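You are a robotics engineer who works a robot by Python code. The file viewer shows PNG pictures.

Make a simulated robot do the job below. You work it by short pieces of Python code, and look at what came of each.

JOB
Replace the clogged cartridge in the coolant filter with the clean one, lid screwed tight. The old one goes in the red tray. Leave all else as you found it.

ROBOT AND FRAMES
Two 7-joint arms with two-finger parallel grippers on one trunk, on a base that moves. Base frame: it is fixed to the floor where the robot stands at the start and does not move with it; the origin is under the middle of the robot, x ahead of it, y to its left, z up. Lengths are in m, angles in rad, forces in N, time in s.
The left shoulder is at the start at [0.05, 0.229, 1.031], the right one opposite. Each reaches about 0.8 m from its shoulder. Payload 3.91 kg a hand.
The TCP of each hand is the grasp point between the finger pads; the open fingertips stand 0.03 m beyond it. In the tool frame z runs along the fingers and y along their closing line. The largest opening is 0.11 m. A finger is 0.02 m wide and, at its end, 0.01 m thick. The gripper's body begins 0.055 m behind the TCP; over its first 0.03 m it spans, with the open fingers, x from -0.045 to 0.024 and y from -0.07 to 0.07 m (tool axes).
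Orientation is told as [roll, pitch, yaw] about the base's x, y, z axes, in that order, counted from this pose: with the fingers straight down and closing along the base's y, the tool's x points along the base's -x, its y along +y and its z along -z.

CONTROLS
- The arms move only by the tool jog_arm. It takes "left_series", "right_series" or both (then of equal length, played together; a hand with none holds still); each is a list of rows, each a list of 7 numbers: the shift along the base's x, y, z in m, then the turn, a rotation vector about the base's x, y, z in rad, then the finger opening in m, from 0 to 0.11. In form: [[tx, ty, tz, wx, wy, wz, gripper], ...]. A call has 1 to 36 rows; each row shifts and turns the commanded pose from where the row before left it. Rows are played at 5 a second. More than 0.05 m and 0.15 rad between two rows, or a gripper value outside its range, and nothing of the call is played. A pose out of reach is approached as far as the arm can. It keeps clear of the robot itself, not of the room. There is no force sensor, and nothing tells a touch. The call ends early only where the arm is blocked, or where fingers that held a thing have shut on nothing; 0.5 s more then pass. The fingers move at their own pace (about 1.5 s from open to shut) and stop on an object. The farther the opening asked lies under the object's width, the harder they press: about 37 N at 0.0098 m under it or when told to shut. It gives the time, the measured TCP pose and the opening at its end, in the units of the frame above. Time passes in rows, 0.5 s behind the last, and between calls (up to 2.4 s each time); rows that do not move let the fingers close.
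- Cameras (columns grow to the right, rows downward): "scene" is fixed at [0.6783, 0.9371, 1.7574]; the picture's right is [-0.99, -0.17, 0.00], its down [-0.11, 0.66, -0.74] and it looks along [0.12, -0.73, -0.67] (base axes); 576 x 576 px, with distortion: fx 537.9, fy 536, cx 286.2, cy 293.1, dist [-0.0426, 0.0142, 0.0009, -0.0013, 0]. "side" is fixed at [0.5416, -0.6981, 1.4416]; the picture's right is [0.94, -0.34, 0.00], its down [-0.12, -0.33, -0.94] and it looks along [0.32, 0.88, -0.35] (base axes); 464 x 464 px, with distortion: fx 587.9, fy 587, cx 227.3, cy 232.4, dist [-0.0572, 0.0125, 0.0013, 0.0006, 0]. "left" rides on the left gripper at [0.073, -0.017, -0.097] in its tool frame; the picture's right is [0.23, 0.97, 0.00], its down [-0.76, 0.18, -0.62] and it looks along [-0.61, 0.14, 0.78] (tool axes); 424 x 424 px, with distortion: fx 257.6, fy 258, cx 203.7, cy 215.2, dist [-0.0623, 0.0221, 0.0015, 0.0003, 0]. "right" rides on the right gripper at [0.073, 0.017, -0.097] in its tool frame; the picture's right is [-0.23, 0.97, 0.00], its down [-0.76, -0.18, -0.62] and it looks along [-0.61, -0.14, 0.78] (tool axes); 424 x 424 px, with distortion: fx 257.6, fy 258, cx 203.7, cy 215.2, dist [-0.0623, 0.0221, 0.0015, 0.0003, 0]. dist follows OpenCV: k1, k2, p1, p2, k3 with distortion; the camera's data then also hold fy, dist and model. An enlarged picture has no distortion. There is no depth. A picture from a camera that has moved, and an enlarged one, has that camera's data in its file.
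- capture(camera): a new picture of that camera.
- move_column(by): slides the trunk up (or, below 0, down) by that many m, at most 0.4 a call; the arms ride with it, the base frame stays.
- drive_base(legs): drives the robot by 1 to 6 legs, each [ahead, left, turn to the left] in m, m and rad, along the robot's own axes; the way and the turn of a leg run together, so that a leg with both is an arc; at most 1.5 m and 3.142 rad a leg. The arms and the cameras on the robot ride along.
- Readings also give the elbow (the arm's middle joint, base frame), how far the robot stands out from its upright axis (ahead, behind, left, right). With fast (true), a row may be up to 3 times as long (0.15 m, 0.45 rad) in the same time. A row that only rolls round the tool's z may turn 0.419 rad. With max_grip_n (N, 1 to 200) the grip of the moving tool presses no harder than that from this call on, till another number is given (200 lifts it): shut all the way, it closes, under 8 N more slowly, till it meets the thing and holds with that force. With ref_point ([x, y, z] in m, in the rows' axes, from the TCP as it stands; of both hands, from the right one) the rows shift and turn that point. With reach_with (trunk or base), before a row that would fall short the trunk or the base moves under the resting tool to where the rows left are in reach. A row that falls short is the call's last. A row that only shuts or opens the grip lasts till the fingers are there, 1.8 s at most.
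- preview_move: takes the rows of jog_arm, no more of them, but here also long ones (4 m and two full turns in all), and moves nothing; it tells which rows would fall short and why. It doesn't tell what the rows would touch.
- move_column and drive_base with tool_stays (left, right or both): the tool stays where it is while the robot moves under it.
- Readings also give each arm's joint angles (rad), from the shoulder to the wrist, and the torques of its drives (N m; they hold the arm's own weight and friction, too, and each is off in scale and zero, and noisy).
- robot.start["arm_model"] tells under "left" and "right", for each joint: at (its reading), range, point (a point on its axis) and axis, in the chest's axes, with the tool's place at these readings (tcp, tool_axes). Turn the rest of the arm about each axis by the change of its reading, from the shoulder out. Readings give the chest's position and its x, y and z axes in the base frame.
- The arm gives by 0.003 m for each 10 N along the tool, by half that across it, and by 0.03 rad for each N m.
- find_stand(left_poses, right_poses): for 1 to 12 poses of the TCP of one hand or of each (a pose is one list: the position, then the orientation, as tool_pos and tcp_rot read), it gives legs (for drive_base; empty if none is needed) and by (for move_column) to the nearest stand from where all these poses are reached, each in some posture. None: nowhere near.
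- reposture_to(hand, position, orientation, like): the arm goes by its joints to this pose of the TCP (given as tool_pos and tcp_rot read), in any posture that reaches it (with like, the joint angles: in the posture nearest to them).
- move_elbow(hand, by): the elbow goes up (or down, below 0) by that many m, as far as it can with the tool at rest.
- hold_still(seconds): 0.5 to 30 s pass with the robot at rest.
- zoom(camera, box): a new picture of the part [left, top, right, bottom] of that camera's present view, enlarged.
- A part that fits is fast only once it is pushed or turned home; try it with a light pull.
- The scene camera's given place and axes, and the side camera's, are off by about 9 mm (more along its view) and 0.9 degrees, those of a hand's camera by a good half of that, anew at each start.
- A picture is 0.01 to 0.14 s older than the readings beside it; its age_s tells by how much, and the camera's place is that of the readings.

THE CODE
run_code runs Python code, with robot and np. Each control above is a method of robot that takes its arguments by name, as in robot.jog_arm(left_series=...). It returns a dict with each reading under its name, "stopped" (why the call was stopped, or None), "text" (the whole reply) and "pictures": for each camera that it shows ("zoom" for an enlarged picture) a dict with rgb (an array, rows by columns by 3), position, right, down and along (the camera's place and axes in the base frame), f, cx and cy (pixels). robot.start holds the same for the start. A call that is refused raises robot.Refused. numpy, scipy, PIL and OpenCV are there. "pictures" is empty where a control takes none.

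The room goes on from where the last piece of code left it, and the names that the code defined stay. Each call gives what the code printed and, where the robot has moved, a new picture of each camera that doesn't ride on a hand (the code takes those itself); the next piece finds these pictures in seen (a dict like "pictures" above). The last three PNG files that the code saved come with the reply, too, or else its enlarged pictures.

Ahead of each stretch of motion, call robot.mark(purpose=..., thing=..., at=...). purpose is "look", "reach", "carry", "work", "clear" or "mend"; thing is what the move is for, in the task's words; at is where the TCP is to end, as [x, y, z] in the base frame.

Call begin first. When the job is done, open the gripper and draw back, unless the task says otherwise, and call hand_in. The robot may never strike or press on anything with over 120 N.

Request:
begin()

```text
The code runs in /workdir/runs/start0.
t: 0.0
left_tool_pos: [0.4365, 0.3849, 1.1572]
left_tcp_rot: [-0.001, 0.0, 0.0]
left_width: 0.1103
left_joint angles: [-0.407, 2.4, 0.677, 1.223, 2.265, -1.881, 0.216]
left_joint torques: [14.5, 7.41, 3.71, -3.55, 0.07, -0.1, 0.15]
left_elbow: [0.1586, 0.4313, 1.2427]
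right_tool_pos: [0.4133, -0.041, 1.2319]
right_tcp_rot: [0.0, -0.001, -0.001]
right_width: 0.11
right_joint angles: [2.522, 0.089, -1.861, 0.904, -0.691, 2.011, -2.265]
right_joint torques: [11.0, 2.77, 2.46, -5.03, 0.03, -0.03, 0.07]
right_elbow: [0.2353, -0.2341, 1.2817]
trunk travel left (down, up): [-0.251, 0.252]
robot x, y, heading: [0.0016, -0.0004, -0.003]
stands out: [0.481, 0.295, 0.501, 0.309]
chest position: [0.0002, -0.0002, 1.0314]
chest axes: [[1.0, 0.0, 0.0], [0.0, 1.0, 0.0], [0.0, 0.0, 1.0]]
at 0 s; pictures: scene, side
```

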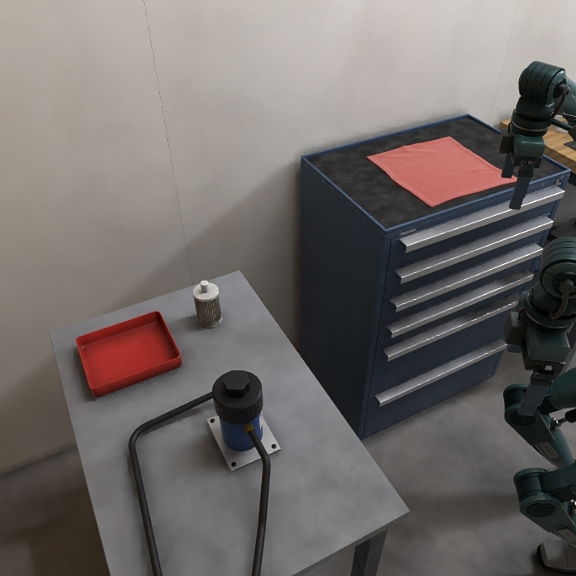

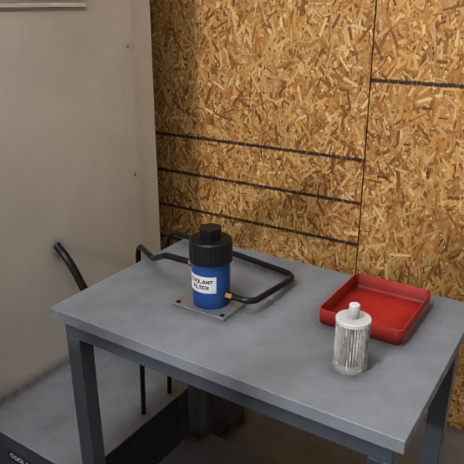

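```python
import json
from PIL import Image
s=robot.start
print(s.keys())
print(s['arm_model'])
for k,v in s['pictures'].items():
    print(k,{a:b for a,b in v.items() if a!='rgb'})
def save(p,name):
    Image.fromarray(np.asarray(p['rgb']).astype('uint8')).save(name)
z1=robot.zoom(camera='scene',box=[180,350,310,480])['pictures']['zoom'];save(z1,'z1.png')
z2=robot.zoom(camera='side',box=[150,210,270,330])['pictures']['zoom'];save(z2,'z2.png')
z3=robot.zoom(camera='side',box=[0,200,264,464])['pictures']['zoom'];save(z3,'z3.png')
print({a:b for a,b in z1.items() if a!='rgb'}, z1['rgb'].shape)
```

```text
dict_keys(['stopped', 'text', 't', 'left_tool_pos', 'left_tcp_rot', 'left_width', 'left_joint angles', 'left_joint torques', 'left_elbow', 'right_tool_pos', 'right_tcp_rot', 'right_width', 'right_joint angles', 'right_joint torques', 'right_elbow', 'trunk travel left (down, up)', 'robot x, y, heading', 'stands out', 'chest position', 'chest axes', 'pictures', 'arm_model'])
{'left': {'at': [-0.40614, 2.39948, 0.67719, 1.224, 2.26491, -1.88216, 0.21712], 'range': [[-1.15192, 2.96706], [-0.40143, 2.56563], [-2.56563, 2.56563], [0.03491, 2.51327], [-2.86234, 2.86234], [-2.00713, 2.00713], [-3.00197, 3.00197]], 'point': [[0.05, 0.1646, 0.0], [0.05, 0.229, 0.0], [0.0771, 0.2919, 0.063], [0.1579, 0.4293, 0.2115], [0.2467, 0.4255, 0.2531], [0.4363, 0.3838, 0.3156], [0.4363, 0.3838, 0.2606]], 'axis': [[0.0, -1.0, 0.0], [0.9186, 0.0, -0.3951], [-0.2912, -0.6759, -0.677], [0.3675, 0.5743, -0.7315], [-0.9296, 0.2046, -0.3064], [-0.2149, -0.9766, -0.0002], [-0.0002, -0.0002, 1.0]], 'slides': [False, False, False, False, False, False, False], 'tcp': [0.4363, 0.3838, 0.1256], 'tool_axes': [[-1.0, -0.0004, -0.0002], [-0.0004, 1.0, 0.0002], [0.0002, 0.0002, -1.0]]}, 'right': {'at': [2.522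, 0.08814, -1.85965, 0.90338, -0.69167, 2.00992, -2.26474], 'range': [[-1.15192, 2.96706], [-0.40143, 2.56563], [-2.56563, 2.56563], [0.03491, 2.51327], [-2.86234, 2.86234], [-2.00713, 2.00713], [-3.00197, 3.00197]], 'point': [[0.05, -0.1646, 0.0], [0.05, -0.229, 0.0], [0.1038, -0.2372, 0.0754], [0.235, -0.2372, 0.2494], [0.2961, -0.1836, 0.3043], [0.4142, -0.0418, 0.3912], [0.4142, -0.0417, 0.3362]], 'axis': [[0.0, -1.0, 0.0], [0.8141, 0.0, -0.5808], [0.5785, -0.0881, 0.8109], [-0.7658, 0.2838, 0.5771], [0.5787, 0.6954, 0.4259], [-0.7687, 0.6397, 0.0], [0.0005, 0.0007, -1.0]], 'slides': [False, False, False, False, False, False, False], 'tcp': [0.4143, -0.0416, 0.2012], 'tool_axes': [[-1.0, 0.0001, -0.0005], [0.0001, 1.0, 0.0007], [0.0005, 0.0007, -1.0]]}}
scene {'position': array([0.6783, 0.9371, 1.7574]), 'right': array([-0.9857, -0.1687,  0.    ]), 'down': array([-0.1135,  0.6631, -0.7398]), 'along': array([ 0.1248, -0.7292, -0.6728]), 'f': 537.9, 'cx': 286.2, 'cy': 293.1, 'fy': 536.0, 'dist': array([-0.0426,  0.0142,  0.0009, -0.0013,  0.    ]), 'model': 'radial', 'age_s': 0.091}
right {'position': array([ 0.3402, -0.0255,  1.3275]), 'right': array([0.2281, 0.9736, 0.0021]), 'down': array([ 0.7607, -0.1796,  0.6238]), 'along': array([ 0.6077, -0.1408, -0.7816]), 'f': 257.6, 'cx': 203.7, 'cy': 215.2, 'fy': 258.0, 'dist': array([-0.0623,  0.0221,  0.0015,  0.0003,  0.    ]), 'model': 'radial', 'age_s': 0.036}
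left {'position': array([0.3635, 0.3652, 1.2533]), 'right': array([-2.262e-01,  9.740e-01,  2.000e-04]), 'down': array([0.7619, 0.1768, 0.6231]), 'along': array([ 0.6069,  0.1411, -0.7821]), 'f': 257.6, 'cx': 203.7, 'cy': 215.2, 'fy': 258.0, 'dist': array([-0.0623,  0.0221,  0.0015,  0.0003,  0.    ]), 'model': 'radial', 'age_s': 0.042}
side {'position': array([ 0.5416, -0.6981,  1.4416]), 'right': array([ 0.9393, -0.3431,  0.    ]), 'down': array([-0.1215, -0.3326, -0.9352]), 'along': array([ 0.3209,  0.8784, -0.3541]), 'f': 587.9, 'cx': 227.3, 'cy': 232.4, 'fy': 587.0, 'dist': array([-0.0572,  0.0125,  0.0013,  0.0006,  0.    ]), 'model': 'radial', 'age_s': 0.065}
{'position': array([0.6783, 0.9371, 1.7574]), 'right': array([-0.9857, -0.1687,  0.    ]), 'down': array([-0.1135,  0.6631, -0.7398]), 'along': array([ 0.1248, -0.7292, -0.6728]), 'f': 2358.3, 'cx': 469.0, 'cy': -250.4, 'age_s': 0.091} (576, 576, 3)
at 0 s; pictures: z1.png, z2.png, z3.png
```

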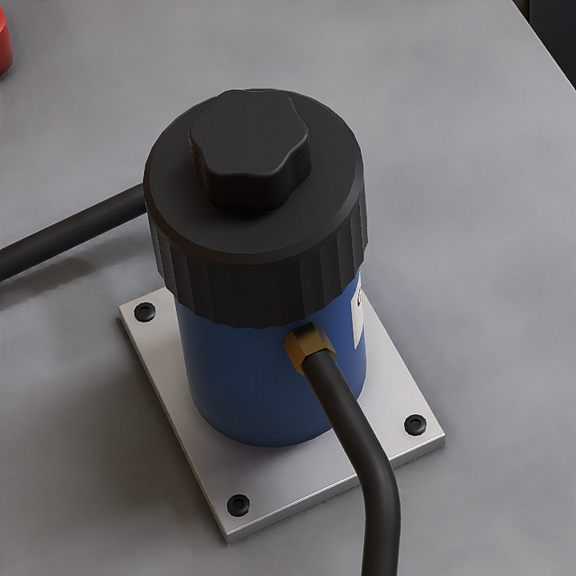

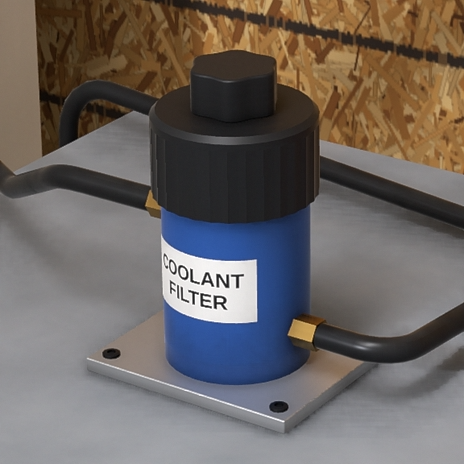

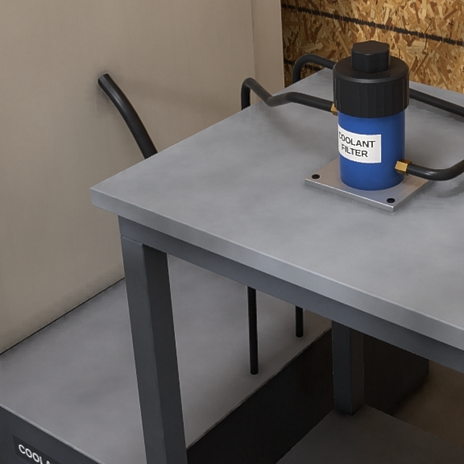

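```python
z4=robot.zoom(camera='scene',box=[160,255,256,351])['pictures']['zoom'];save(z4,'z4.png')
z5=robot.zoom(camera='side',box=[305,290,395,380])['pictures']['zoom'];save(z5,'z5.png')
Image.fromarray(np.hstack([s['pictures']['left']['rgb'],s['pictures']['right']['rgb']]).astype('uint8')).save('h.png')
```

```text
at 0 s; pictures: z4.png, z5.png, h.png
```

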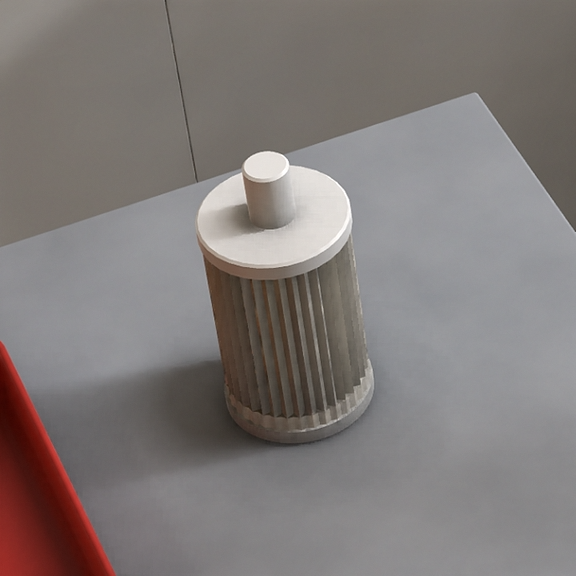

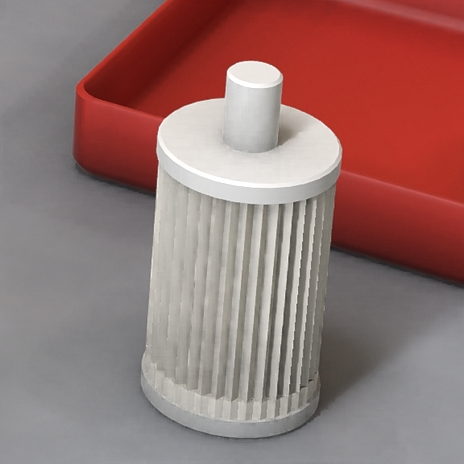

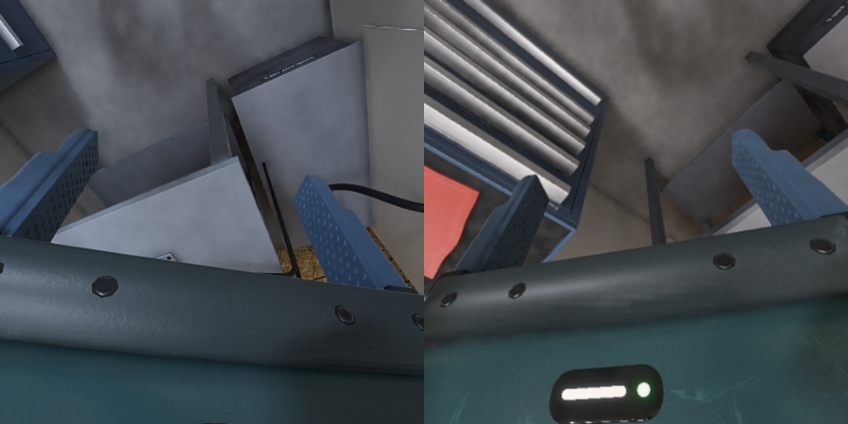

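```python
import cv2
def ray(p,u,v):
    f=p['f'];fy=p.get('fy',f)
    if 'dist' in p and p['dist'] is not None:
        K=np.array([[f,0,p['cx']],[0,fy,p['cy']],[0,0,1.]])
        x,y=cv2.undistortPoints(np.array([[[u,v]]],float),K,np.array(p['dist'],float))[0,0]
    else:
        x=(u-p['cx'])/f;y=(v-p['cy'])/fy
    d=x*np.array(p['right'])+y*np.array(p['down'])+np.array(p['along'])
    return np.array(p['position'],float),d/np.linalg.norm(d)
def tri(*obs):
    A=np.zeros((3,3));b=np.zeros(3);R=[ray(*o) for o in obs]
    for o,d in R:
        M=np.eye(3)-np.outer(d,d);A+=M;b+=M@o
    X=np.linalg.solve(A,b)
    return X.round(4),[round(float(np.linalg.norm(np.cross(X-o,d))),4) for o,d in R]
def onz(p,u,v,z):
    o,d=ray(p,u,v);return o+d*(z-o[2])/d[2]
def proj(p,X):
    X=np.atleast_2d(X)-p['position'];c=np.stack([X@p['right'],X@p['down'],X@p['along']],1)
    f=p['f'];fy=p.get('fy',f)
    K=np.array([[f,0,p['cx']],[0,fy,p['cy']],[0,0,1.]])
    return cv2.projectPoints(c,np.zeros(3),np.zeros(3),K,np.array(p.get('dist',np.zeros(5)),float))[0][:,0]
sc=s['pictures']['scene'];sd=s['pictures']['side']
print('knob top',tri((z1,248,133),(z2,234,65)))
print('lid top',tri((z1,254,173),(z2,234,110)))
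print('stem top',tri((z4,265.5,165),(z5,254,73)))
print('cart top',tri((z4,274,215),(z5,250,141)))
print('cart bottom',tri((z4,299,395),(z5,230,390)))
print('plate near-left corner',tri((z1,444,434),(z2,86,360)))
print('bolt',tri((z1,415,424),(z2,111,353)))
print('table corner A',tri((sc,409,511),(sd,51,308)))
print('table corner B',tri((sc,240,270),(sd,405,442)))
z6=robot.zoom(camera='scene',box=[60,290,200,430])['pictures']['zoom'];save(z6,'z6.png')
z7=robot.zoom(camera='side',box=[310,245,440,375])['pictures']['zoom'];save(z7,'z7.png')
z8=robot.zoom(camera='side',box=[0,340,124,464])['pictures']['zoom'];save(z8,'z8.png')
```

```text
knob top (array([0.8789, 0.3693, 1.0234]), [0.0166, 0.0166])
lid top (array([0.8784, 0.3694, 0.998 ]), [0.0168, 0.0168])
stem top (array([1.0312, 0.0613, 0.967 ]), [0.0189, 0.0189])
cart top (array([1.0312, 0.0611, 0.9415]), [0.0194, 0.0194])
cart bottom (array([1.0316, 0.0624, 0.8439]), [0.0199, 0.0199])
plate near-left corner (array([0.798 , 0.3897, 0.8561]), [0.0159, 0.0159])
bolt (array([0.8115, 0.3881, 0.8585]), [0.0164, 0.0164])
table corner A (array([0.5544, 0.4753, 0.85  ]), [0.0145, 0.0145])
table corner B (array([ 1.0043, -0.1384,  0.8435]), [0.0201, 0.0201])
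at 0 s; pictures: z6.png, z7.png, z8.png
```

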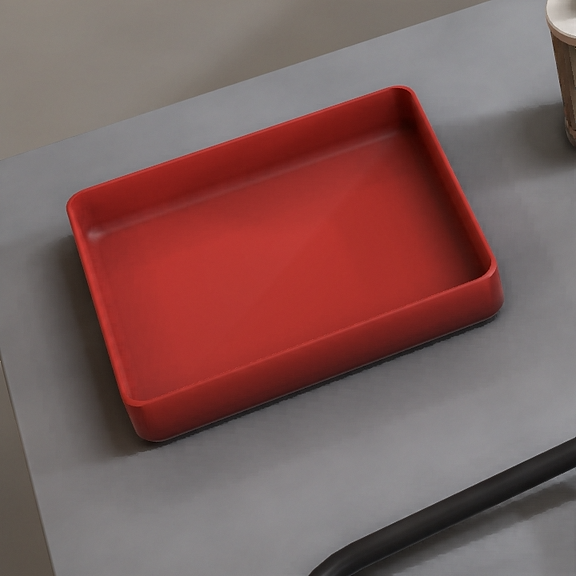

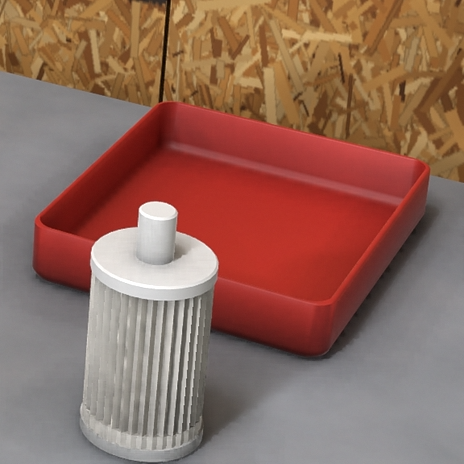

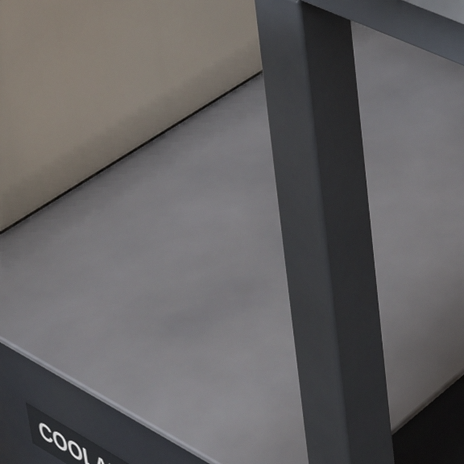

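```python
za=robot.zoom(camera='scene',box=[470,120,566,216])['pictures']['zoom'];save(za,'za.png')
zb=robot.zoom(camera='scene',box=[470,325,576,431])['pictures']['zoom'];save(zb,'zb.png')
zc=robot.zoom(camera='left',box=[140,130,300,290])['pictures']['zoom'];save(zc,'zc.png')
from scipy.spatial.transform import Rotation as Rot
R0=np.diag([-1.,1,-1])
def Rt(rpy): return Rot.from_euler('xyz',rpy).as_matrix()@R0
for h,z in (('right',za),('left',zb)):
    P=np.array(s[h+'_tool_pos']);R=Rt(s[h+'_tcp_rot'])
    for sy in(-1,1):
        print(h,sy,proj(z,P+R@np.array([0,sy*0.06,0.03])))
```

```text
right -1 [[165.66844915 323.58453383]]
right 1 [[210.09567556 507.97937575]]
left -1 [[177.64606583 129.25663897]]
left 1 [[235.21387077 463.27112499]]
at 0 s; pictures: za.png, zb.png, zc.png
```

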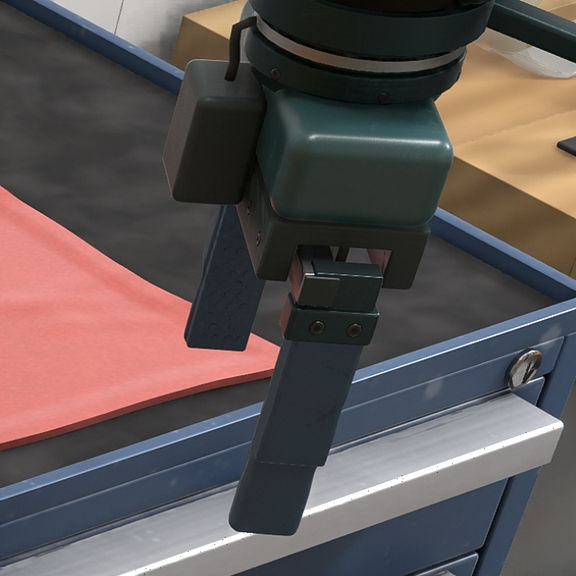

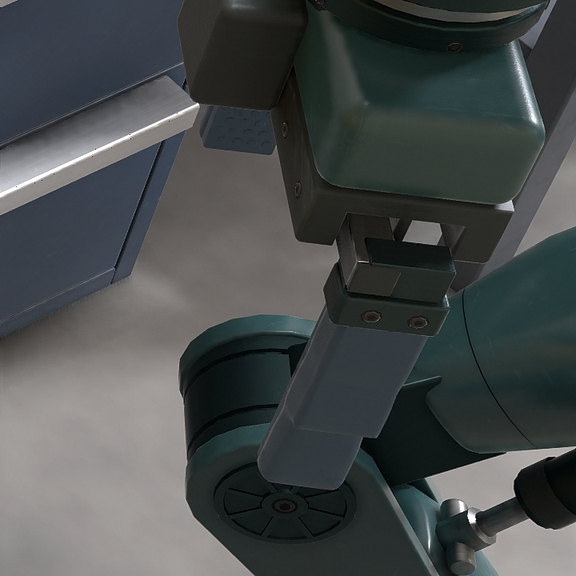

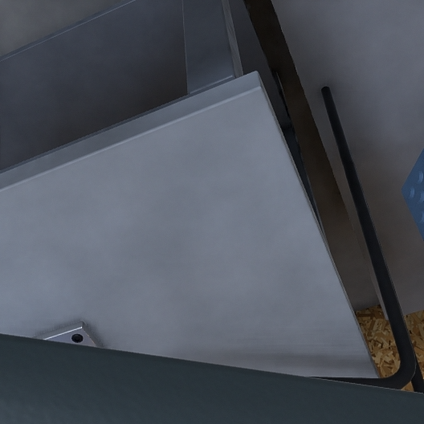

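```python
def Z(cam,cx,cy,h):
    n={'scene':576,'side':464,'left':424,'right':424}[cam]
    l=int(np.clip(cx-h,0,n-2*h));t=int(np.clip(cy-h,0,n-2*h))
    p=robot.zoom(camera=cam,box=[l,t,l+2*h,t+2*h])['pictures']['zoom'];p['cam']=cam;return p
def tile(ps,name):
    H=max(p['rgb'].shape[0] for p in ps)
    ims=[np.pad(p['rgb'],((0,H-p['rgb'].shape[0]),(0,0),(0,0))) for p in ps]
    Image.fromarray(np.hstack(ims).astype('uint8')).save(name)
for p,c in((z1,'scene'),(z4,'scene'),(z6,'scene'),(za,'scene'),(zb,'scene'),(sc,'scene'),(z2,'side'),(z3,'side'),(z5,'side'),(z7,'side'),(sd,'side'),(zc,'left')): p['cam']=c
a1=Z('scene',400,510,48);a2=Z('side',60,310,39);tile([a1,a2],'a.png')
b1=Z('side',405,430,39);b2=Z('scene',385,235,48);tile([b1,b2],'b.png')
c1=Z('right',140,170,90);c2=Z('right',320,150,45);tile([c1,c2],'c.png')
```

```text
at 0 s; pictures: a.png, b.png, c.png
```

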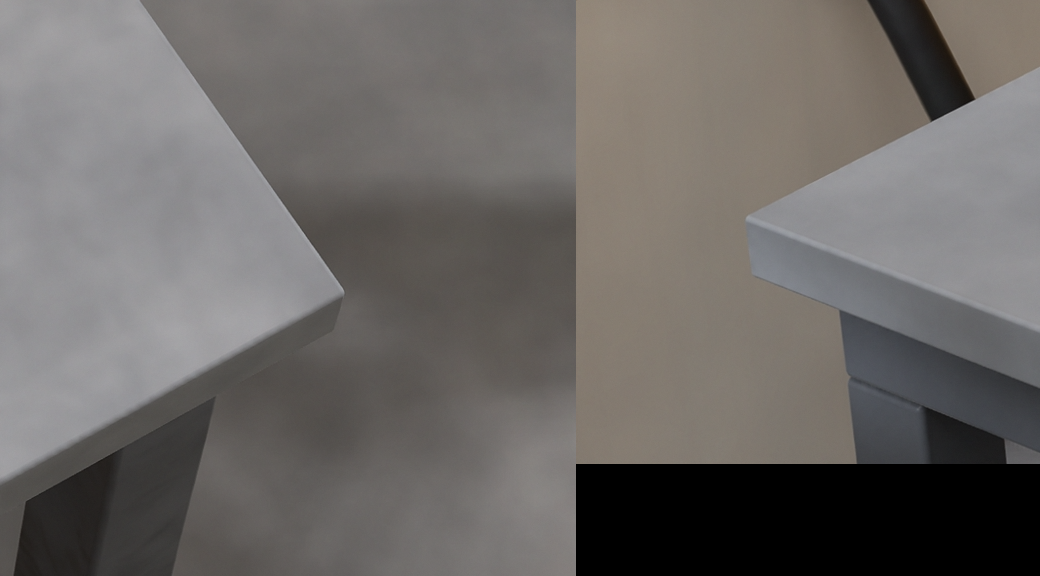

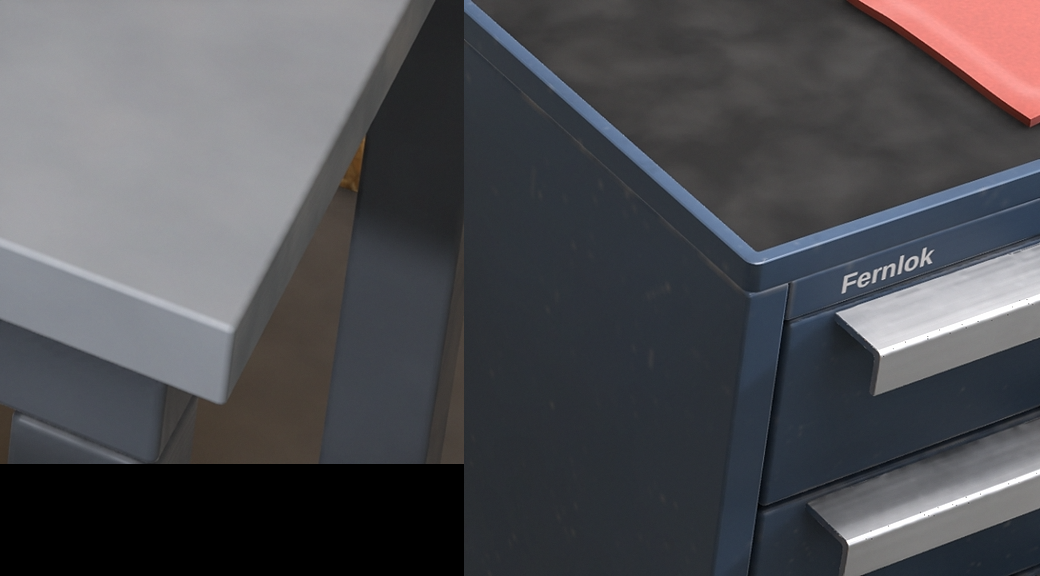

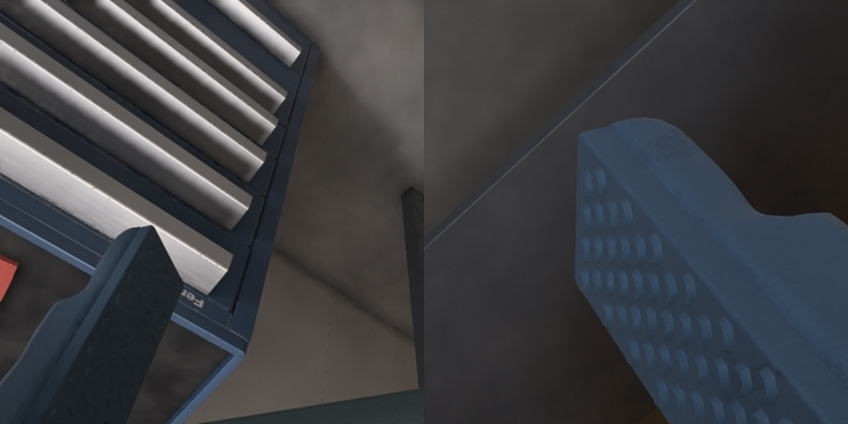

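```python
from scipy.optimize import least_squares
CAMS=['scene','side','left','right']
corr={c:np.zeros(6) for c in CAMS}
def fix(p,c=None):
    c=corr[p['cam']] if c is None else c
    A=np.stack([p['right'],p['down'],p['along']],1)
    A2=A@Rot.from_rotvec(c[3:]).as_matrix()
    q=dict(p);q['position']=np.array(p['position'])+A@c[:3];q['right'],q['down'],q['along']=A2.T
    return q
obs={
'knob':[(z1,248,133),(z2,234,65)],
'stem':[(z4,265.5,165),(z5,254,73)],
'ctop':[(z4,274,215),(z5,250,141)],
'bolt1':[(z1,415,423),(z2,111,352),(zc,77,338)],
'pc1':[(z1,444,434),(z2,86,360)],
'A':[(a1,344,292),(a2,747-576,217),(zc,261,85)],
'B':[(z4,476,93),(b1,232,330)],
'cab':[(b2,755-464,262),(c1,245,353)],
'tr1':[(z6,493,268),(z7,37,219)],
'tr2':[(z6,408,88),(z7,327,303)],
'tr3':[(z6,70,198),(z7,427,164)],
'tr4':[(z6,130,402),(z7,164,102)],
}
known=[]
def tip(r,h,v): return np.array(r[h+'_tool_pos'])+Rt(r[h+'_tcp_rot'])@np.array(v)
known+=[(za,216,349,tip(s,'right',[0,-.055,.03]),5),(za,263,533,tip(s,'right',[0,.064,.03]),5),(zb,237,151,tip(s,'left',[0,-.055,.03]),6),(zb,299,487,tip(s,'left',[0,.064,.03]),6)]
samez=[('A','B'),('tr1','tr2'),('tr2','tr3'),('tr3','tr4')]
samexy=[('stem','ctop')]
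def BA(verbose=True):
    names=list(obs)
    X0=[tri(*[(fix(o[0]),o[1],o[2]) for o in obs[n]])[0] for n in names]
    x0=np.concatenate([np.concatenate([corr[c] for c in CAMS])]+X0)
    def res(x,show=False):
        C={c:x[6*i:6*i+6] for i,c in enumerate(CAMS)};P=dict(zip(names,x[24:].reshape(-1,3)))
        r=[]
        for c in CAMS:
            k=1 if c in('scene','side') else .55
            r+=list(C[c]/(k*np.array([.006,.006,.01,.011,.011,.011])))
        for n in names:
            for o in obs[n]:
                p,u,v=o[:3];sg=o[3] if len(o)>3 else (2.5 if n.startswith('tr') else 1.5)
                e=proj(fix(p,C[p['cam']]),P[n])[0]-[u,v];r+=list(e/sg)
                if show and np.abs(e).max()>1.5*sg:print('  res',n,p['cam'],e.round(1))
        for p,u,v,X,sg in known:
            e=proj(fix(p,C[p['cam']]),X)[0]-[u,v];r+=list(e/sg)
            if show:print('  known',p['cam'],e.round(1))
        for a,b in samez:r.append((P[a][2]-P[b][2])/.0007)
        for a,b in samexy:r+=list((P[a][:2]-P[b][:2])/.0005)
        return np.array(r)
    o=least_squares(res,x0,x_scale=0.01);res(o.x,verbose)
    sig=np.sqrt(np.diag(np.linalg.inv(o.jac.T@o.jac)))
    for i,c in enumerate(CAMS):
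        corr[c]=o.x[6*i:6*i+6]
        if verbose:print(c,corr[c].round(4))
    P=dict(zip(names,o.x[24:].reshape(-1,3)))
    if verbose:
        for n,sg in zip(names,sig[24:].reshape(-1,3)):print(n,P[n].round(4),sg.round(4))
        print('cost',o.cost)
    return P
P=BA()
for h,z,vs in (('right',c1,[[.01,-.055,.03],[-.01,-.055,.03]]),('right',c2,[[.01,.055,.03],[-.01,.055,.03]])):
    for v in vs: print(proj(z,tip(s,h,v)),proj(fix(z),tip(s,h,v)))
for uv in[(301,157),(570,171),(467,114)]:print('cab',onz(fix(sc),*uv,P['cab'][2]))
print('table C',onz(fix(sc),50,333,P['A'][2]))
print('cab foot',onz(fix(sc),362,440,0))
sl=s['pictures']['left'];sl['cam']='left';sr=s['pictures']['right'];sr['cam']='right'
print('leg foot',onz(fix(sl),210,79,0),onz(fix(sr),225,158,0),'tank',onz(fix(sl),228,79,0),onz(fix(sl),323,36,0))
```

```text
known scene [-0.1 -1.5]
  known scene [-0.5 -2.5]
  known scene [-2.4  2.6]
  known scene [-2.7 -0.8]
scene [-0.0049  0.0005 -0.0079  0.0078 -0.0139  0.0066]
side [-0.0021  0.0057  0.0081 -0.0052 -0.0055  0.0019]
left [-0.0022  0.0021  0.0059 -0.0019 -0.003   0.0006]
right [-0.0018  0.0046 -0.0019 -0.0077 -0.0031 -0.0014]
knob [0.8852 0.3676 1.0174] [0.0027 0.0029 0.0034]
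stem [1.0397 0.0625 0.9649] [0.0035 0.004  0.0034]
ctop [1.0398 0.0624 0.9394] [0.0035 0.004  0.0036]
bolt1 [0.8182 0.3852 0.8523] [0.0027 0.0028 0.0041]
pc1 [0.8047 0.3866 0.8491] [0.0027 0.0028 0.0042]
A [0.557  0.4697 0.8417] [0.0019 0.0025 0.004 ]
B [ 1.0151 -0.1369  0.8417] [0.0037 0.0047 0.004 ]
cab [ 0.6399 -0.1991  0.9711] [0.0019 0.0054 0.0041]
tr1 [1.0614 0.2139 0.8778] [0.004  0.0038 0.0043]
tr2 [1.1588 0.0834 0.8773] [0.0046 0.0043 0.0043]
tr3 [1.3131 0.2    0.8771] [0.0058 0.0042 0.0044]
tr4 [1.2151 0.3298 0.877 ] [0.0052 0.0037 0.0044]
cost 12.786878815358603
[[144.31932675 248.52847281]] [[155.99777509 226.27982282]]
[[177.89235802 310.39593933]] [[188.47560785 288.82056498]]
[[142.13800456 183.01163293]] [[156.88269578 137.84464524]]
[[139.45169651 333.61200867]] [[152.78691567 290.28334451]]
cab [ 0.91248192 -0.55494817  0.97114325]
cab [ 0.10873933 -0.59709552  0.97114325]
cab [ 0.38134827 -0.96574544  0.97114325]
table C [1.40999979 0.16562365 0.84173666]
cab foot [ 0.62313165 -0.21677326  0.        ]
leg foot [0.5865081 0.4405216 0.       ] [ 1.01506721e+00 -6.40135804e-02 -2.22044605e-16] tank [0.5684279  0.51806635 0.        ] [0.32076492 0.85068496 0.        ]
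at 0 s; pictures: none, as the robot has not moved
```

```python
d1=Z('scene',476,476,100);save(d1,'d.png')
A=P['A'][:2];t=(P['B']-P['A'])[:2];t/=np.linalg.norm(t);n=np.array([-t[1],t[0]]);hd=np.arctan2(n[1],n[0]);print(n,t,hd)
def uw(X):d=np.array(X[:2])-A;return np.array([d@n,d@t]).round(3)
def xy(u,w):return A+u*n+w*t
for k in P:print(k,uw(P[k]))
print(uw([0,0]))
for z in(0,0.05,.1,.15,.2,.3):print('base',z,onz(fix(sc),537,550,z).round(3))
for z in(.3,.4,.5,.6,.7):print('knee',z,onz(fix(sc),504,395,z).round(3),onz(fix(sc),514,480,z).round(3))
tray=(P['tr1']+P['tr2']+P['tr3']+P['tr4'])/4;print(tray,uw(tray))
K=P['knob']
print(robot.find_stand(left_poses=[[K[0],K[1],1.025,0,0,hd],[K[0],K[1],1.1,0,0,hd]],right_poses=[[K[0],K[1],1.0,0,0,hd],[K[0],K[1],1.13,0,0,hd],[tray[0],tray[1],.98,0,0,hd],[1.04,.0625,.975,0,0,hd]]))
```

```text
[0.798026   0.60262302] [ 0.60262302 -0.798026  ] 0.6467839338758326
knob [0.2   0.279]
stem [0.14  0.616]
ctop [0.14  0.616]
bolt1 [0.157 0.225]
pc1 [0.148 0.216]
A [0. 0.]
B [-0.    0.76]
cab [-0.337  0.584]
tr1 [0.248 0.508]
tr2 [0.247 0.671]
tr3 [0.441 0.671]
tr4 [0.441 0.508]
[-0.728  0.039]
base 0 [0.036 0.104 0.   ]
base 0.05 [0.054 0.128 0.05 ]
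base 0.1 [0.073 0.152 0.1  ]
base 0.15 [0.091 0.176 0.15 ]
base 0.2 [0.109 0.199 0.2  ]
base 0.3 [0.146 0.247 0.3  ]
knee 0.3 [ 0.174 -0.27   0.3  ] [0.181 0.046 0.3  ]
knee 0.4 [ 0.209 -0.187  0.4  ] [0.215 0.108 0.4  ]
knee 0.5 [ 0.243 -0.104  0.5  ] [0.25  0.169 0.5  ]
knee 0.6 [ 0.278 -0.021  0.6  ] [0.284 0.23  0.6  ]
knee 0.7 [0.313 0.062 0.7  ] [0.318 0.292 0.7  ]
[1.18708572 0.20679263 0.87730384] [0.344 0.589]
{'stopped': None, 'text': 'legs: None\nby: None', 'legs': None, 'by': None, 'pictures': {}}
at 0 s; pictures: scene, side, d.png
```

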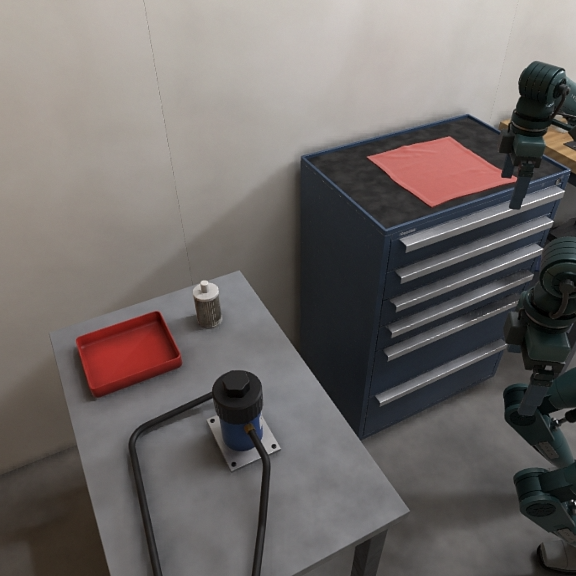

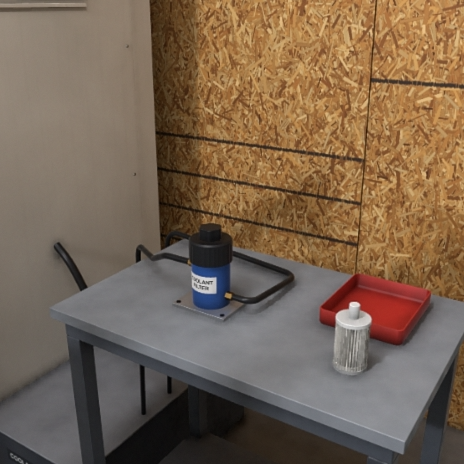

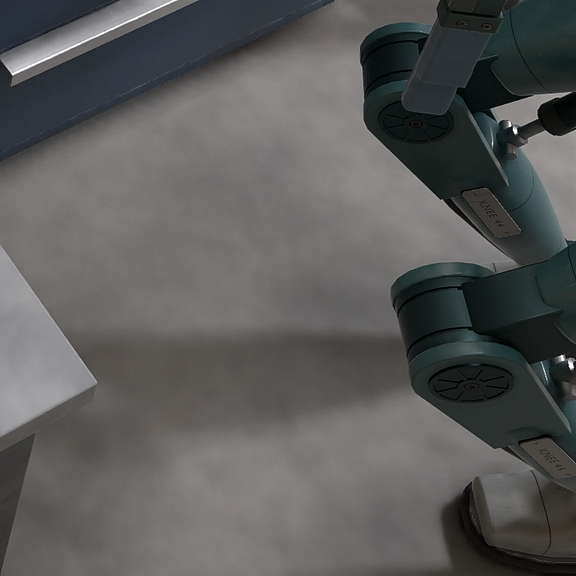

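```python
AM=s['arm_model']
def fk(h,q,all=False):
    m=AM[h];R=np.eye(3);T=np.zeros(3);pts=[]
    for i in range(7):
        p=np.array(m['point'][i]);a=np.array(m['axis'][i]);a=a/np.linalg.norm(a)
        pts.append(R@p+T)
        Ri=Rot.from_rotvec(a*(q[i]-m['at'][i])).as_matrix()
        T=T+R@(p-Ri@p);R=R@Ri
    X=R@np.array(m['tcp'])+T;Rr=R@np.array(m['tool_axes']).T
    return (X,Rr,np.array(pts)) if all else (X,Rr)
def ik(h,X,R,q0):
    rg=np.array(AM[h]['range']);q0=np.clip(q0,rg[:,0]+.01,rg[:,1]-.01)
    def f(q):
        x,r=fk(h,q);return np.concatenate([(x-X)*10,Rot.from_matrix(r@R.T).as_rotvec()*2,0.01*(q-q0)])
    o=least_squares(f,q0,bounds=(rg[:,0],rg[:,1]),max_nfev=60)
    return o.x,np.linalg.norm(o.fun[:6])
for h in('left','right'):
    p=np.array(AM[h]['point']);print(h,np.linalg.norm(p[3]-p[1]),np.linalg.norm(p[5]-p[3]),np.linalg.norm(p[5]-p[1]))
    print(fk(h,np.zeros(7),True))
def tochest(X,yaw,st):
    Rz=Rot.from_euler('z',-st[3]).as_matrix()
    return Rz@(np.array(X)-st[:3]),Rz@Rt([0,0,yaw])
for (u,w,zc_,dh) in [(-.25,.24,1.2,0),(-.25,.24,1.2,-.2),(-.27,.22,1.25,-.1)]:
    st=np.array([*xy(u,w),zc_,hd+dh]);print('stand',st.round(3))
    for h,pts in(('left',[[K[0],K[1],1.025],[K[0],K[1],1.1],[*xy(.12,0),1.1]]),('right',[[K[0],K[1],.99],[K[0],K[1],1.13],[*xy(.33,.585),.98],[1.04,.0625,.975]])):
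        q=np.array(s[h+'_joint angles'])
        for X in pts:
            x,R=tochest(X,hd,st);q,e=ik(h,x,R,q);pp=fk(h,q,True)[2]
            print(' ',h,q.round(2),round(e,3),'elbow',pp[3].round(2),'d',np.linalg.norm(pp[5]-pp[1]).round(3))
```

```text
left 0.31063604105125986 0.3006885764374829 0.5222969366174762
(array([ 0.04994549,  0.2288987 , -0.80001569]), array([[-1.00000010e+00,  6.33656572e-05,  7.45600447e-05],
       [ 6.33179195e-05,  1.00000009e+00, -1.03967051e-04],
       [-7.44866324e-05, -1.03882333e-04, -1.00000003e+00]]), array([[ 0.05      ,  0.1646    ,  0.        ],
       [ 0.05      ,  0.229     ,  0.        ],
       [ 0.04999794,  0.22899054, -0.09305815],
       [ 0.06995373,  0.22898847, -0.30999459],
       [ 0.04996135,  0.22895424, -0.40607135],
       [ 0.04996671,  0.22895855, -0.6100157 ],
       [ 0.04996243,  0.22893972, -0.6650157 ]]))
right 0.3106325803904027 0.30066765705675763 0.5663240415168687
(array([ 0.04996742, -0.22913012, -0.79998407]), array([[-1.00000012e+00, -9.78523276e-05, -2.06858423e-05],
       [-9.81990456e-05,  1.00000023e+00, -1.58514533e-04],
       [ 2.06314035e-05, -1.58562489e-04, -1.00000036e+00]]), array([[ 0.05      , -0.1646    ,  0.        ],
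       [ 0.05      , -0.229     ,  0.        ],
       [ 0.04998563, -0.22901467, -0.09298838],
       [ 0.07000578, -0.22898285, -0.30998754],
       [ 0.04999676, -0.22909964, -0.40600735],
       [ 0.04996852, -0.22904503, -0.60998396],
       [ 0.04993771, -0.22911423, -0.664984  ]]))
stand [0.502 0.127 1.2   0.647]
  left [-1.15  2.57  1.17  1.98  1.81 -0.94  1.31] 1.176 elbow [0.3  0.38 0.1 ] d 0.369
  left [-1.15  2.57  1.36  1.92  1.88 -1.12  1.3 ] 1.08 elbow [0.3  0.38 0.11] d 0.383
  left [-1.01  2.1   1.24  2.12  1.88 -1.57  1.03] 0.0 elbow [0.2  0.49 0.09] d 0.333
  right [ 1.99  0.23 -2.17  1.65 -1.15  1.08 -1.95] 0.0 elbow [ 0.33 -0.28  0.11] d 0.444
  right [ 2.19  0.28 -2.01  1.57 -0.96  1.37 -2.04] 0.0 elbow [ 0.3  -0.3   0.17] d 0.459
  right [ 1.83  0.67 -2.21  1.08 -1.15  1.26 -2.86] 0.0 elbow [ 0.3  -0.41  0.05] d 0.543
  right [ 2.05  1.32 -2.23  1.96 -1.54  1.35 -2.54] 0.0 elbow [ 0.14 -0.53  0.03] d 0.372
stand [0.502 0.127 1.2   0.447]
  left [-1.15  2.57  1.14  1.91  1.84 -1.11  1.42] 0.546 elbow [0.3  0.38 0.1 ] d 0.386
  left [-1.15  2.57  1.35  1.84  1.9  -1.34  1.41] 0.456 elbow [0.3  0.38 0.11] d 0.402
  left [-1.04  1.76  1.35  2.28  1.84 -1.74  1.11] 0.0 elbow [0.12 0.53 0.04] d 0.291
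  right [ 1.93 -0.03 -2.11  1.42 -1.08  1.13 -2.1 ] 0.0 elbow [ 0.34 -0.2   0.1 ] d 0.488
  right [ 2.14  0.02 -1.95  1.35 -0.93  1.4  -2.18] 0.0 elbow [ 0.32 -0.22  0.16] d 0.502
  right [ 1.65  0.3  -1.98  0.69 -1.22  1.39 -3.  ] 0.0 elbow [ 0.35 -0.3   0.02] d 0.588
  right [ 1.85  0.98 -2.04  1.79 -1.47  1.3  -2.58] 0.0 elbow [ 0.23 -0.48  0.04] d 0.413
stand [0.474 0.131 1.25  0.547]
  left [-1.15  2.57  1.03  1.94  1.78 -0.84  1.34] 1.174 elbow [0.3  0.38 0.1 ] d 0.377
  left [-1.15  2.57  1.21  1.89  1.85 -1.04  1.33] 1.006 elbow [0.3  0.38 0.1 ] d 0.39
  left [-1.    2.05  1.05  2.17  1.78 -1.43  1.09] 0.0 elbow [0.19 0.5  0.08] d 0.32
  right [ 1.85  0.11 -2.19  1.46 -1.18  1.05 -2.08] 0.0 elbow [ 0.35 -0.25  0.07] d 0.481
  right [ 2.07  0.17 -2.04  1.46 -1.02  1.3  -2.15] 0.0 elbow [ 0.33 -0.26  0.14] d 0.481
  right [ 1.45  0.46 -1.63  0.68 -1.56  1.41 -3.  ] 0.047 elbow [ 0.33 -0.35 -0.04] d 0.588
  right [ 1.43  1.14 -1.66  1.74 -1.66  1.36 -2.64] 0.0 elbow [ 0.19 -0.5  -0.02] d 0.425
at 0 s; pictures: none, as the robot has not moved
```

```python
def rect(p,c,z,half=0.06,N=600,gain=1.0,gamma=1.0,grid=0.01):
    # top view: right = +x, up = +y
    g=(np.arange(N)-N/2+.5)/N*2*half
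    XX,YY=np.meshgrid(c[0]+g,c[1]-g)
    uv=proj(fix(p),np.stack([XX.ravel(),YY.ravel(),np.full(N*N,z)],1)).reshape(N,N,2).astype('float32')
    im=cv2.remap(np.asarray(p['rgb']).astype('uint8'),uv[...,0],uv[...,1],cv2.INTER_CUBIC)
    im=(np.clip((im/255.*gain),0,1)**gamma*255).astype('uint8')
    if grid:
        for a in np.arange(-half,half+1e-9,grid):
            for b in np.arange(-half,half+1e-9,grid):
                cv2.circle(im,(int(round(N/2+a/half*N/2)),int(round(N/2+b/half*N/2))),1,(0,255,0),-1)
    cv2.drawMarker(im,(N//2,N//2),(255,0,0),cv2.MARKER_CROSS,14)
    return im
def circ(im,p,c,r,col=(0,255,0)):
    a=np.linspace(0,2*np.pi,72,endpoint=False)
    uv=proj(fix(p),np.stack([c[0]+r*np.cos(a),c[1]+r*np.sin(a),np.full(72,c[2])],1))
    for u,v in uv:
        u=int(round(u));v=int(round(v))
        if 0<=u<im.shape[1] and 0<=v<im.shape[0]: im[v,u]=col
def up(im,k=2):return cv2.resize(im,None,fx=k,fy=k,interpolation=cv2.INTER_NEAREST)
Image.fromarray(rect(z1,K,K[2],gain=2.5)).save('a.png')
ims=[]
for p in(z1,z2):
    im=p['rgb'].astype('uint8').copy()
    for r,z in((.025,K[2]),(.043,.992),(.046,.989),(.046,.947),(.041,.85)):circ(im,p,[K[0],K[1],z],r)
    ims.append({'rgb':im})
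tile(ims,'b.png')
S=P['stem'];ims=[]
for p in(z4,z5):
    im=p['rgb'].astype('uint8').copy()
    for r,z in((.009,S[2]-.001),(.03,.939),(.03,.842)):circ(im,p,[S[0],S[1],z],r,(255,0,0))
    ims.append({'rgb':im})
tile(ims,'c.png')
```

```text
at 0 s; pictures: a.png, b.png, c.png
```

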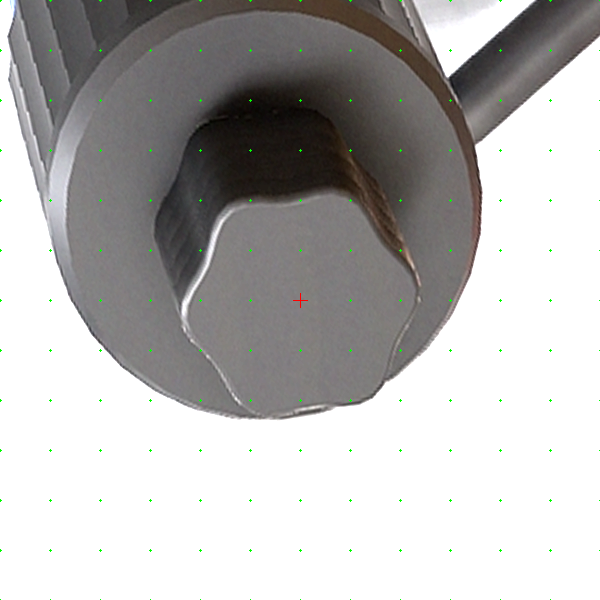

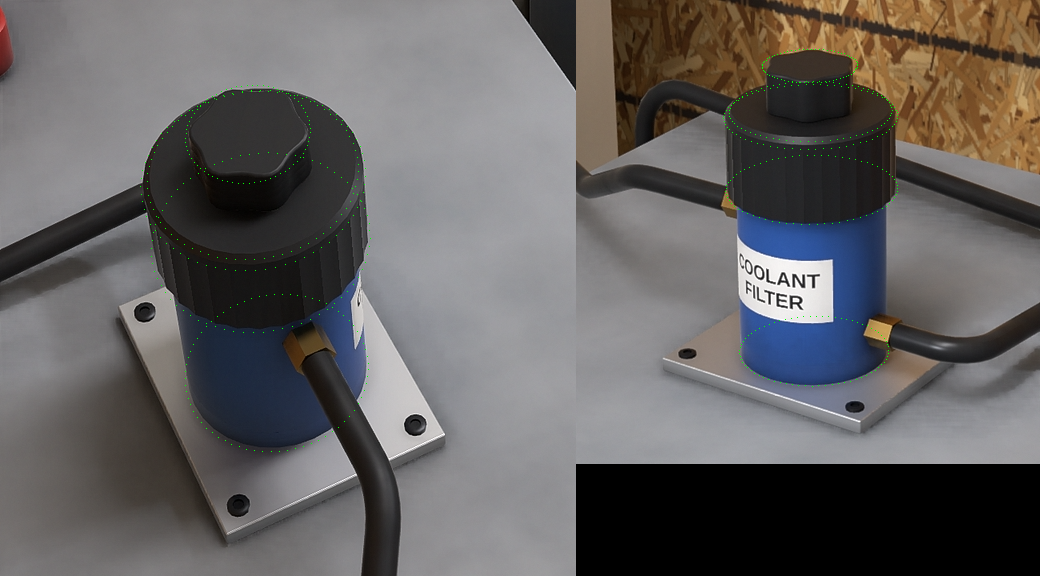

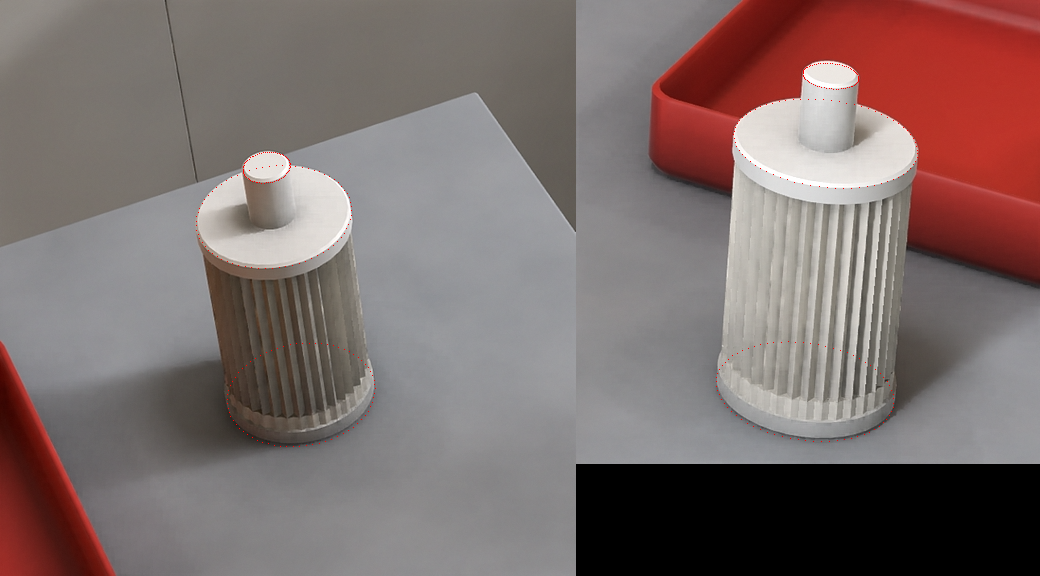

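```python
e1=Z('left',285,70,50);e1['rgb']=(np.clip(e1['rgb'][::-1,::-1]*1.8,0,255));e2=Z('side',45,40,45);e3=Z('side',170,270,70);tile([e1,e2,e3],'a.png')
def ikm(h,X,R,q0,wm=0.03):
    rg=np.array(AM[h]['range']).copy();rg[6]=[-9,9];q0=np.clip(q0,rg[:,0]+.01,rg[:,1]-.01)
    def f(q):
        x,r=fk(h,q);m=np.minimum(q-rg[:,0],rg[:,1]-q)
        return np.concatenate([(x-X)*10,Rot.from_matrix(r@R.T).as_rotvec()*2,wm*np.maximum(0,.5-m),0.002*(q-q0)])
    o=least_squares(f,q0,bounds=(rg[:,0],rg[:,1]),max_nfev=80)
    return o.x,np.linalg.norm(o.fun[:6]),np.minimum(o.x-rg[:,0],rg[:,1]-o.x).min()
for (u,w,zc_,dh) in [(-.22,.28,1.15,-.35),(-.22,.28,1.2,-.45),(-.22,.3,1.12,-.5),(-.25,.26,1.15,-.5)]:
    st=np.array([*xy(u,w),zc_,hd+dh]);print('stand',st.round(3))
    for h,pts in(('left',[[K[0],K[1],1.1],[K[0],K[1],1.025],[*xy(.2,0.03),1.1]]),('right',[[K[0],K[1],.99],[K[0],K[1],1.13],[*xy(.32,.585),.98],[1.04,.0625,.975]])):
        q=np.array(s[h+'_joint angles'])
        for X in pts:
            x,R=tochest(X,hd,st);q,e,m=ikm(h,x,R,q);pp=fk(h,q,True)[2]
            print(' ',h,q.round(2),round(e,3),'margin',round(m,2),'elbow',pp[3].round(2),'d',np.linalg.norm(pp[5]-pp[1]).round(3))
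```

```text
stand [0.55  0.114 1.15  0.297]
  left [-0.81  2.49  1.12  1.93  2.14 -1.43  1.44] 0.0 margin 0.08 elbow [0.24 0.4  0.17] d 0.381
  left [-0.89  2.51  0.99  2.01  2.02 -1.24  1.49] 0.0 margin 0.05 elbow [0.26 0.4  0.15] d 0.361
  left [ 0.24  2.07 -0.02  2.13  2.11 -1.51  0.83] 0.0 margin 0.38 elbow [0.03 0.5  0.15] d 0.33
  right [ 1.72 -0.19 -1.64  1.3  -1.41  1.52 -2.01] 0.0 margin 0.22 elbow [ 0.35 -0.15  0.04] d 0.509
  right [ 2.14 -0.22 -1.72  1.13 -0.95  1.57 -2.18] 0.0 margin 0.18 elbow [ 0.3  -0.14  0.16] d 0.536
  right [ 1.76  0.14 -1.97  0.81 -1.18  1.44 -2.89] 0.0 margin 0.55 elbow [ 0.36 -0.26  0.05] d 0.576
  right [ 1.97  0.74 -2.04  1.82 -1.33  1.32 -2.51] 0.0 margin 0.52 elbow [ 0.28 -0.42  0.09] d 0.405
stand [0.55  0.114 1.2   0.197]
  left [-0.8   2.37  0.97  2.08  2.04 -1.32  1.53] 0.0 margin 0.2 elbow [0.22 0.43 0.16] d 0.343
  left [-0.9   2.42  0.83  2.13  1.89 -1.12  1.59] 0.0 margin 0.15 elbow [0.25 0.42 0.14] d 0.332
  left [ 0.58  2.08 -0.49  2.26  1.99 -1.42  0.84] 0.0 margin 0.26 elbow [-0.01  0.5   0.13] d 0.297
  right [ 1.56 -0.31 -1.62  1.19 -1.56  1.52 -2.09] 0.0 margin 0.09 elbow [ 0.34 -0.11 -0.  ] d 0.528
  right [ 1.99 -0.33 -1.66  1.1  -1.11  1.55 -2.18] 0.0 margin 0.07 elbow [ 0.31 -0.11  0.12] d 0.541
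  right [ 1.54 -0.07 -1.64  0.51 -1.53  1.51 -3.01] 0.0 margin 0.33 elbow [ 0.36 -0.19 -0.01] d 0.6
  right [ 1.56  0.64 -1.66  1.71 -1.6   1.47 -2.52] 0.0 margin 0.53 elbow [ 0.31 -0.4  -0.01] d 0.43
stand [0.562 0.098 1.12  0.147]
  left [-0.66  2.23  1.08  2.04  2.15 -1.58  1.5 ] 0.0 margin 0.33 elbow [0.18 0.46 0.16] d 0.353
  left [-0.72  2.22  0.93  2.16  2.01 -1.38  1.54] 0.0 margin 0.34 elbow [0.19 0.47 0.14] d 0.323
  left [ 0.75  2.2  -0.46  2.13  2.15 -1.64  0.72] 0.0 margin 0.37 elbow [-0.06  0.49  0.14] d 0.329
  right [ 1.76 -0.4  -1.57  1.12 -1.38  1.55 -2.12] 0.078 margin 0.0 elbow [ 0.32 -0.09  0.05] d 0.539
  right [ 2.15 -0.4  -1.57  0.95 -1.01  1.64 -2.26] 0.157 margin 0.0 elbow [ 0.28 -0.09  0.15] d 0.561
  right [ 1.69 -0.29 -1.84  0.24 -1.24  1.61 -3.12] 0.004 margin 0.12 elbow [ 0.34 -0.12  0.03] d 0.61
  right [ 1.9   0.51 -1.86  1.68 -1.3   1.42 -2.53] 0.0 margin 0.59 elbow [ 0.32 -0.36  0.08] d 0.438
stand [0.514 0.112 1.15  0.147]
  left [-0.77  2.36  1.04  1.92  2.1  -1.47  1.46] 0.0 margin 0.2 elbow [0.22 0.44 0.16] d 0.382
  left [-0.84  2.38  0.89  2.01  2.   -1.26  1.5 ] 0.0 margin 0.19 elbow [0.23 0.43 0.15] d 0.362
  left [ 0.49  2.09 -0.3   2.12  2.09 -1.53  0.84] 0.0 margin 0.39 elbow [-0.    0.5   0.14] d 0.332
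  right [ 1.71 -0.4  -1.65  0.98 -1.39  1.53 -2.27] 0.0 margin 0.01 elbow [ 0.33 -0.09  0.04] d 0.557
  right [ 2.02 -0.4  -1.57  0.85 -1.14  1.68 -2.36] 0.074 margin 0.0 elbow [ 0.3  -0.09  0.12] d 0.572
  right [ 1.61 -0.28 -1.61  0.13 -1.53  1.52 -3.23] 0.237 margin 0.1 elbow [ 0.34 -0.12  0.01] d 0.611
  right [ 1.69  0.51 -1.7   1.5  -1.46  1.51 -2.67] 0.0 margin 0.5 elbow [ 0.33 -0.36  0.03] d 0.475
at 0 s; pictures: a.png
```

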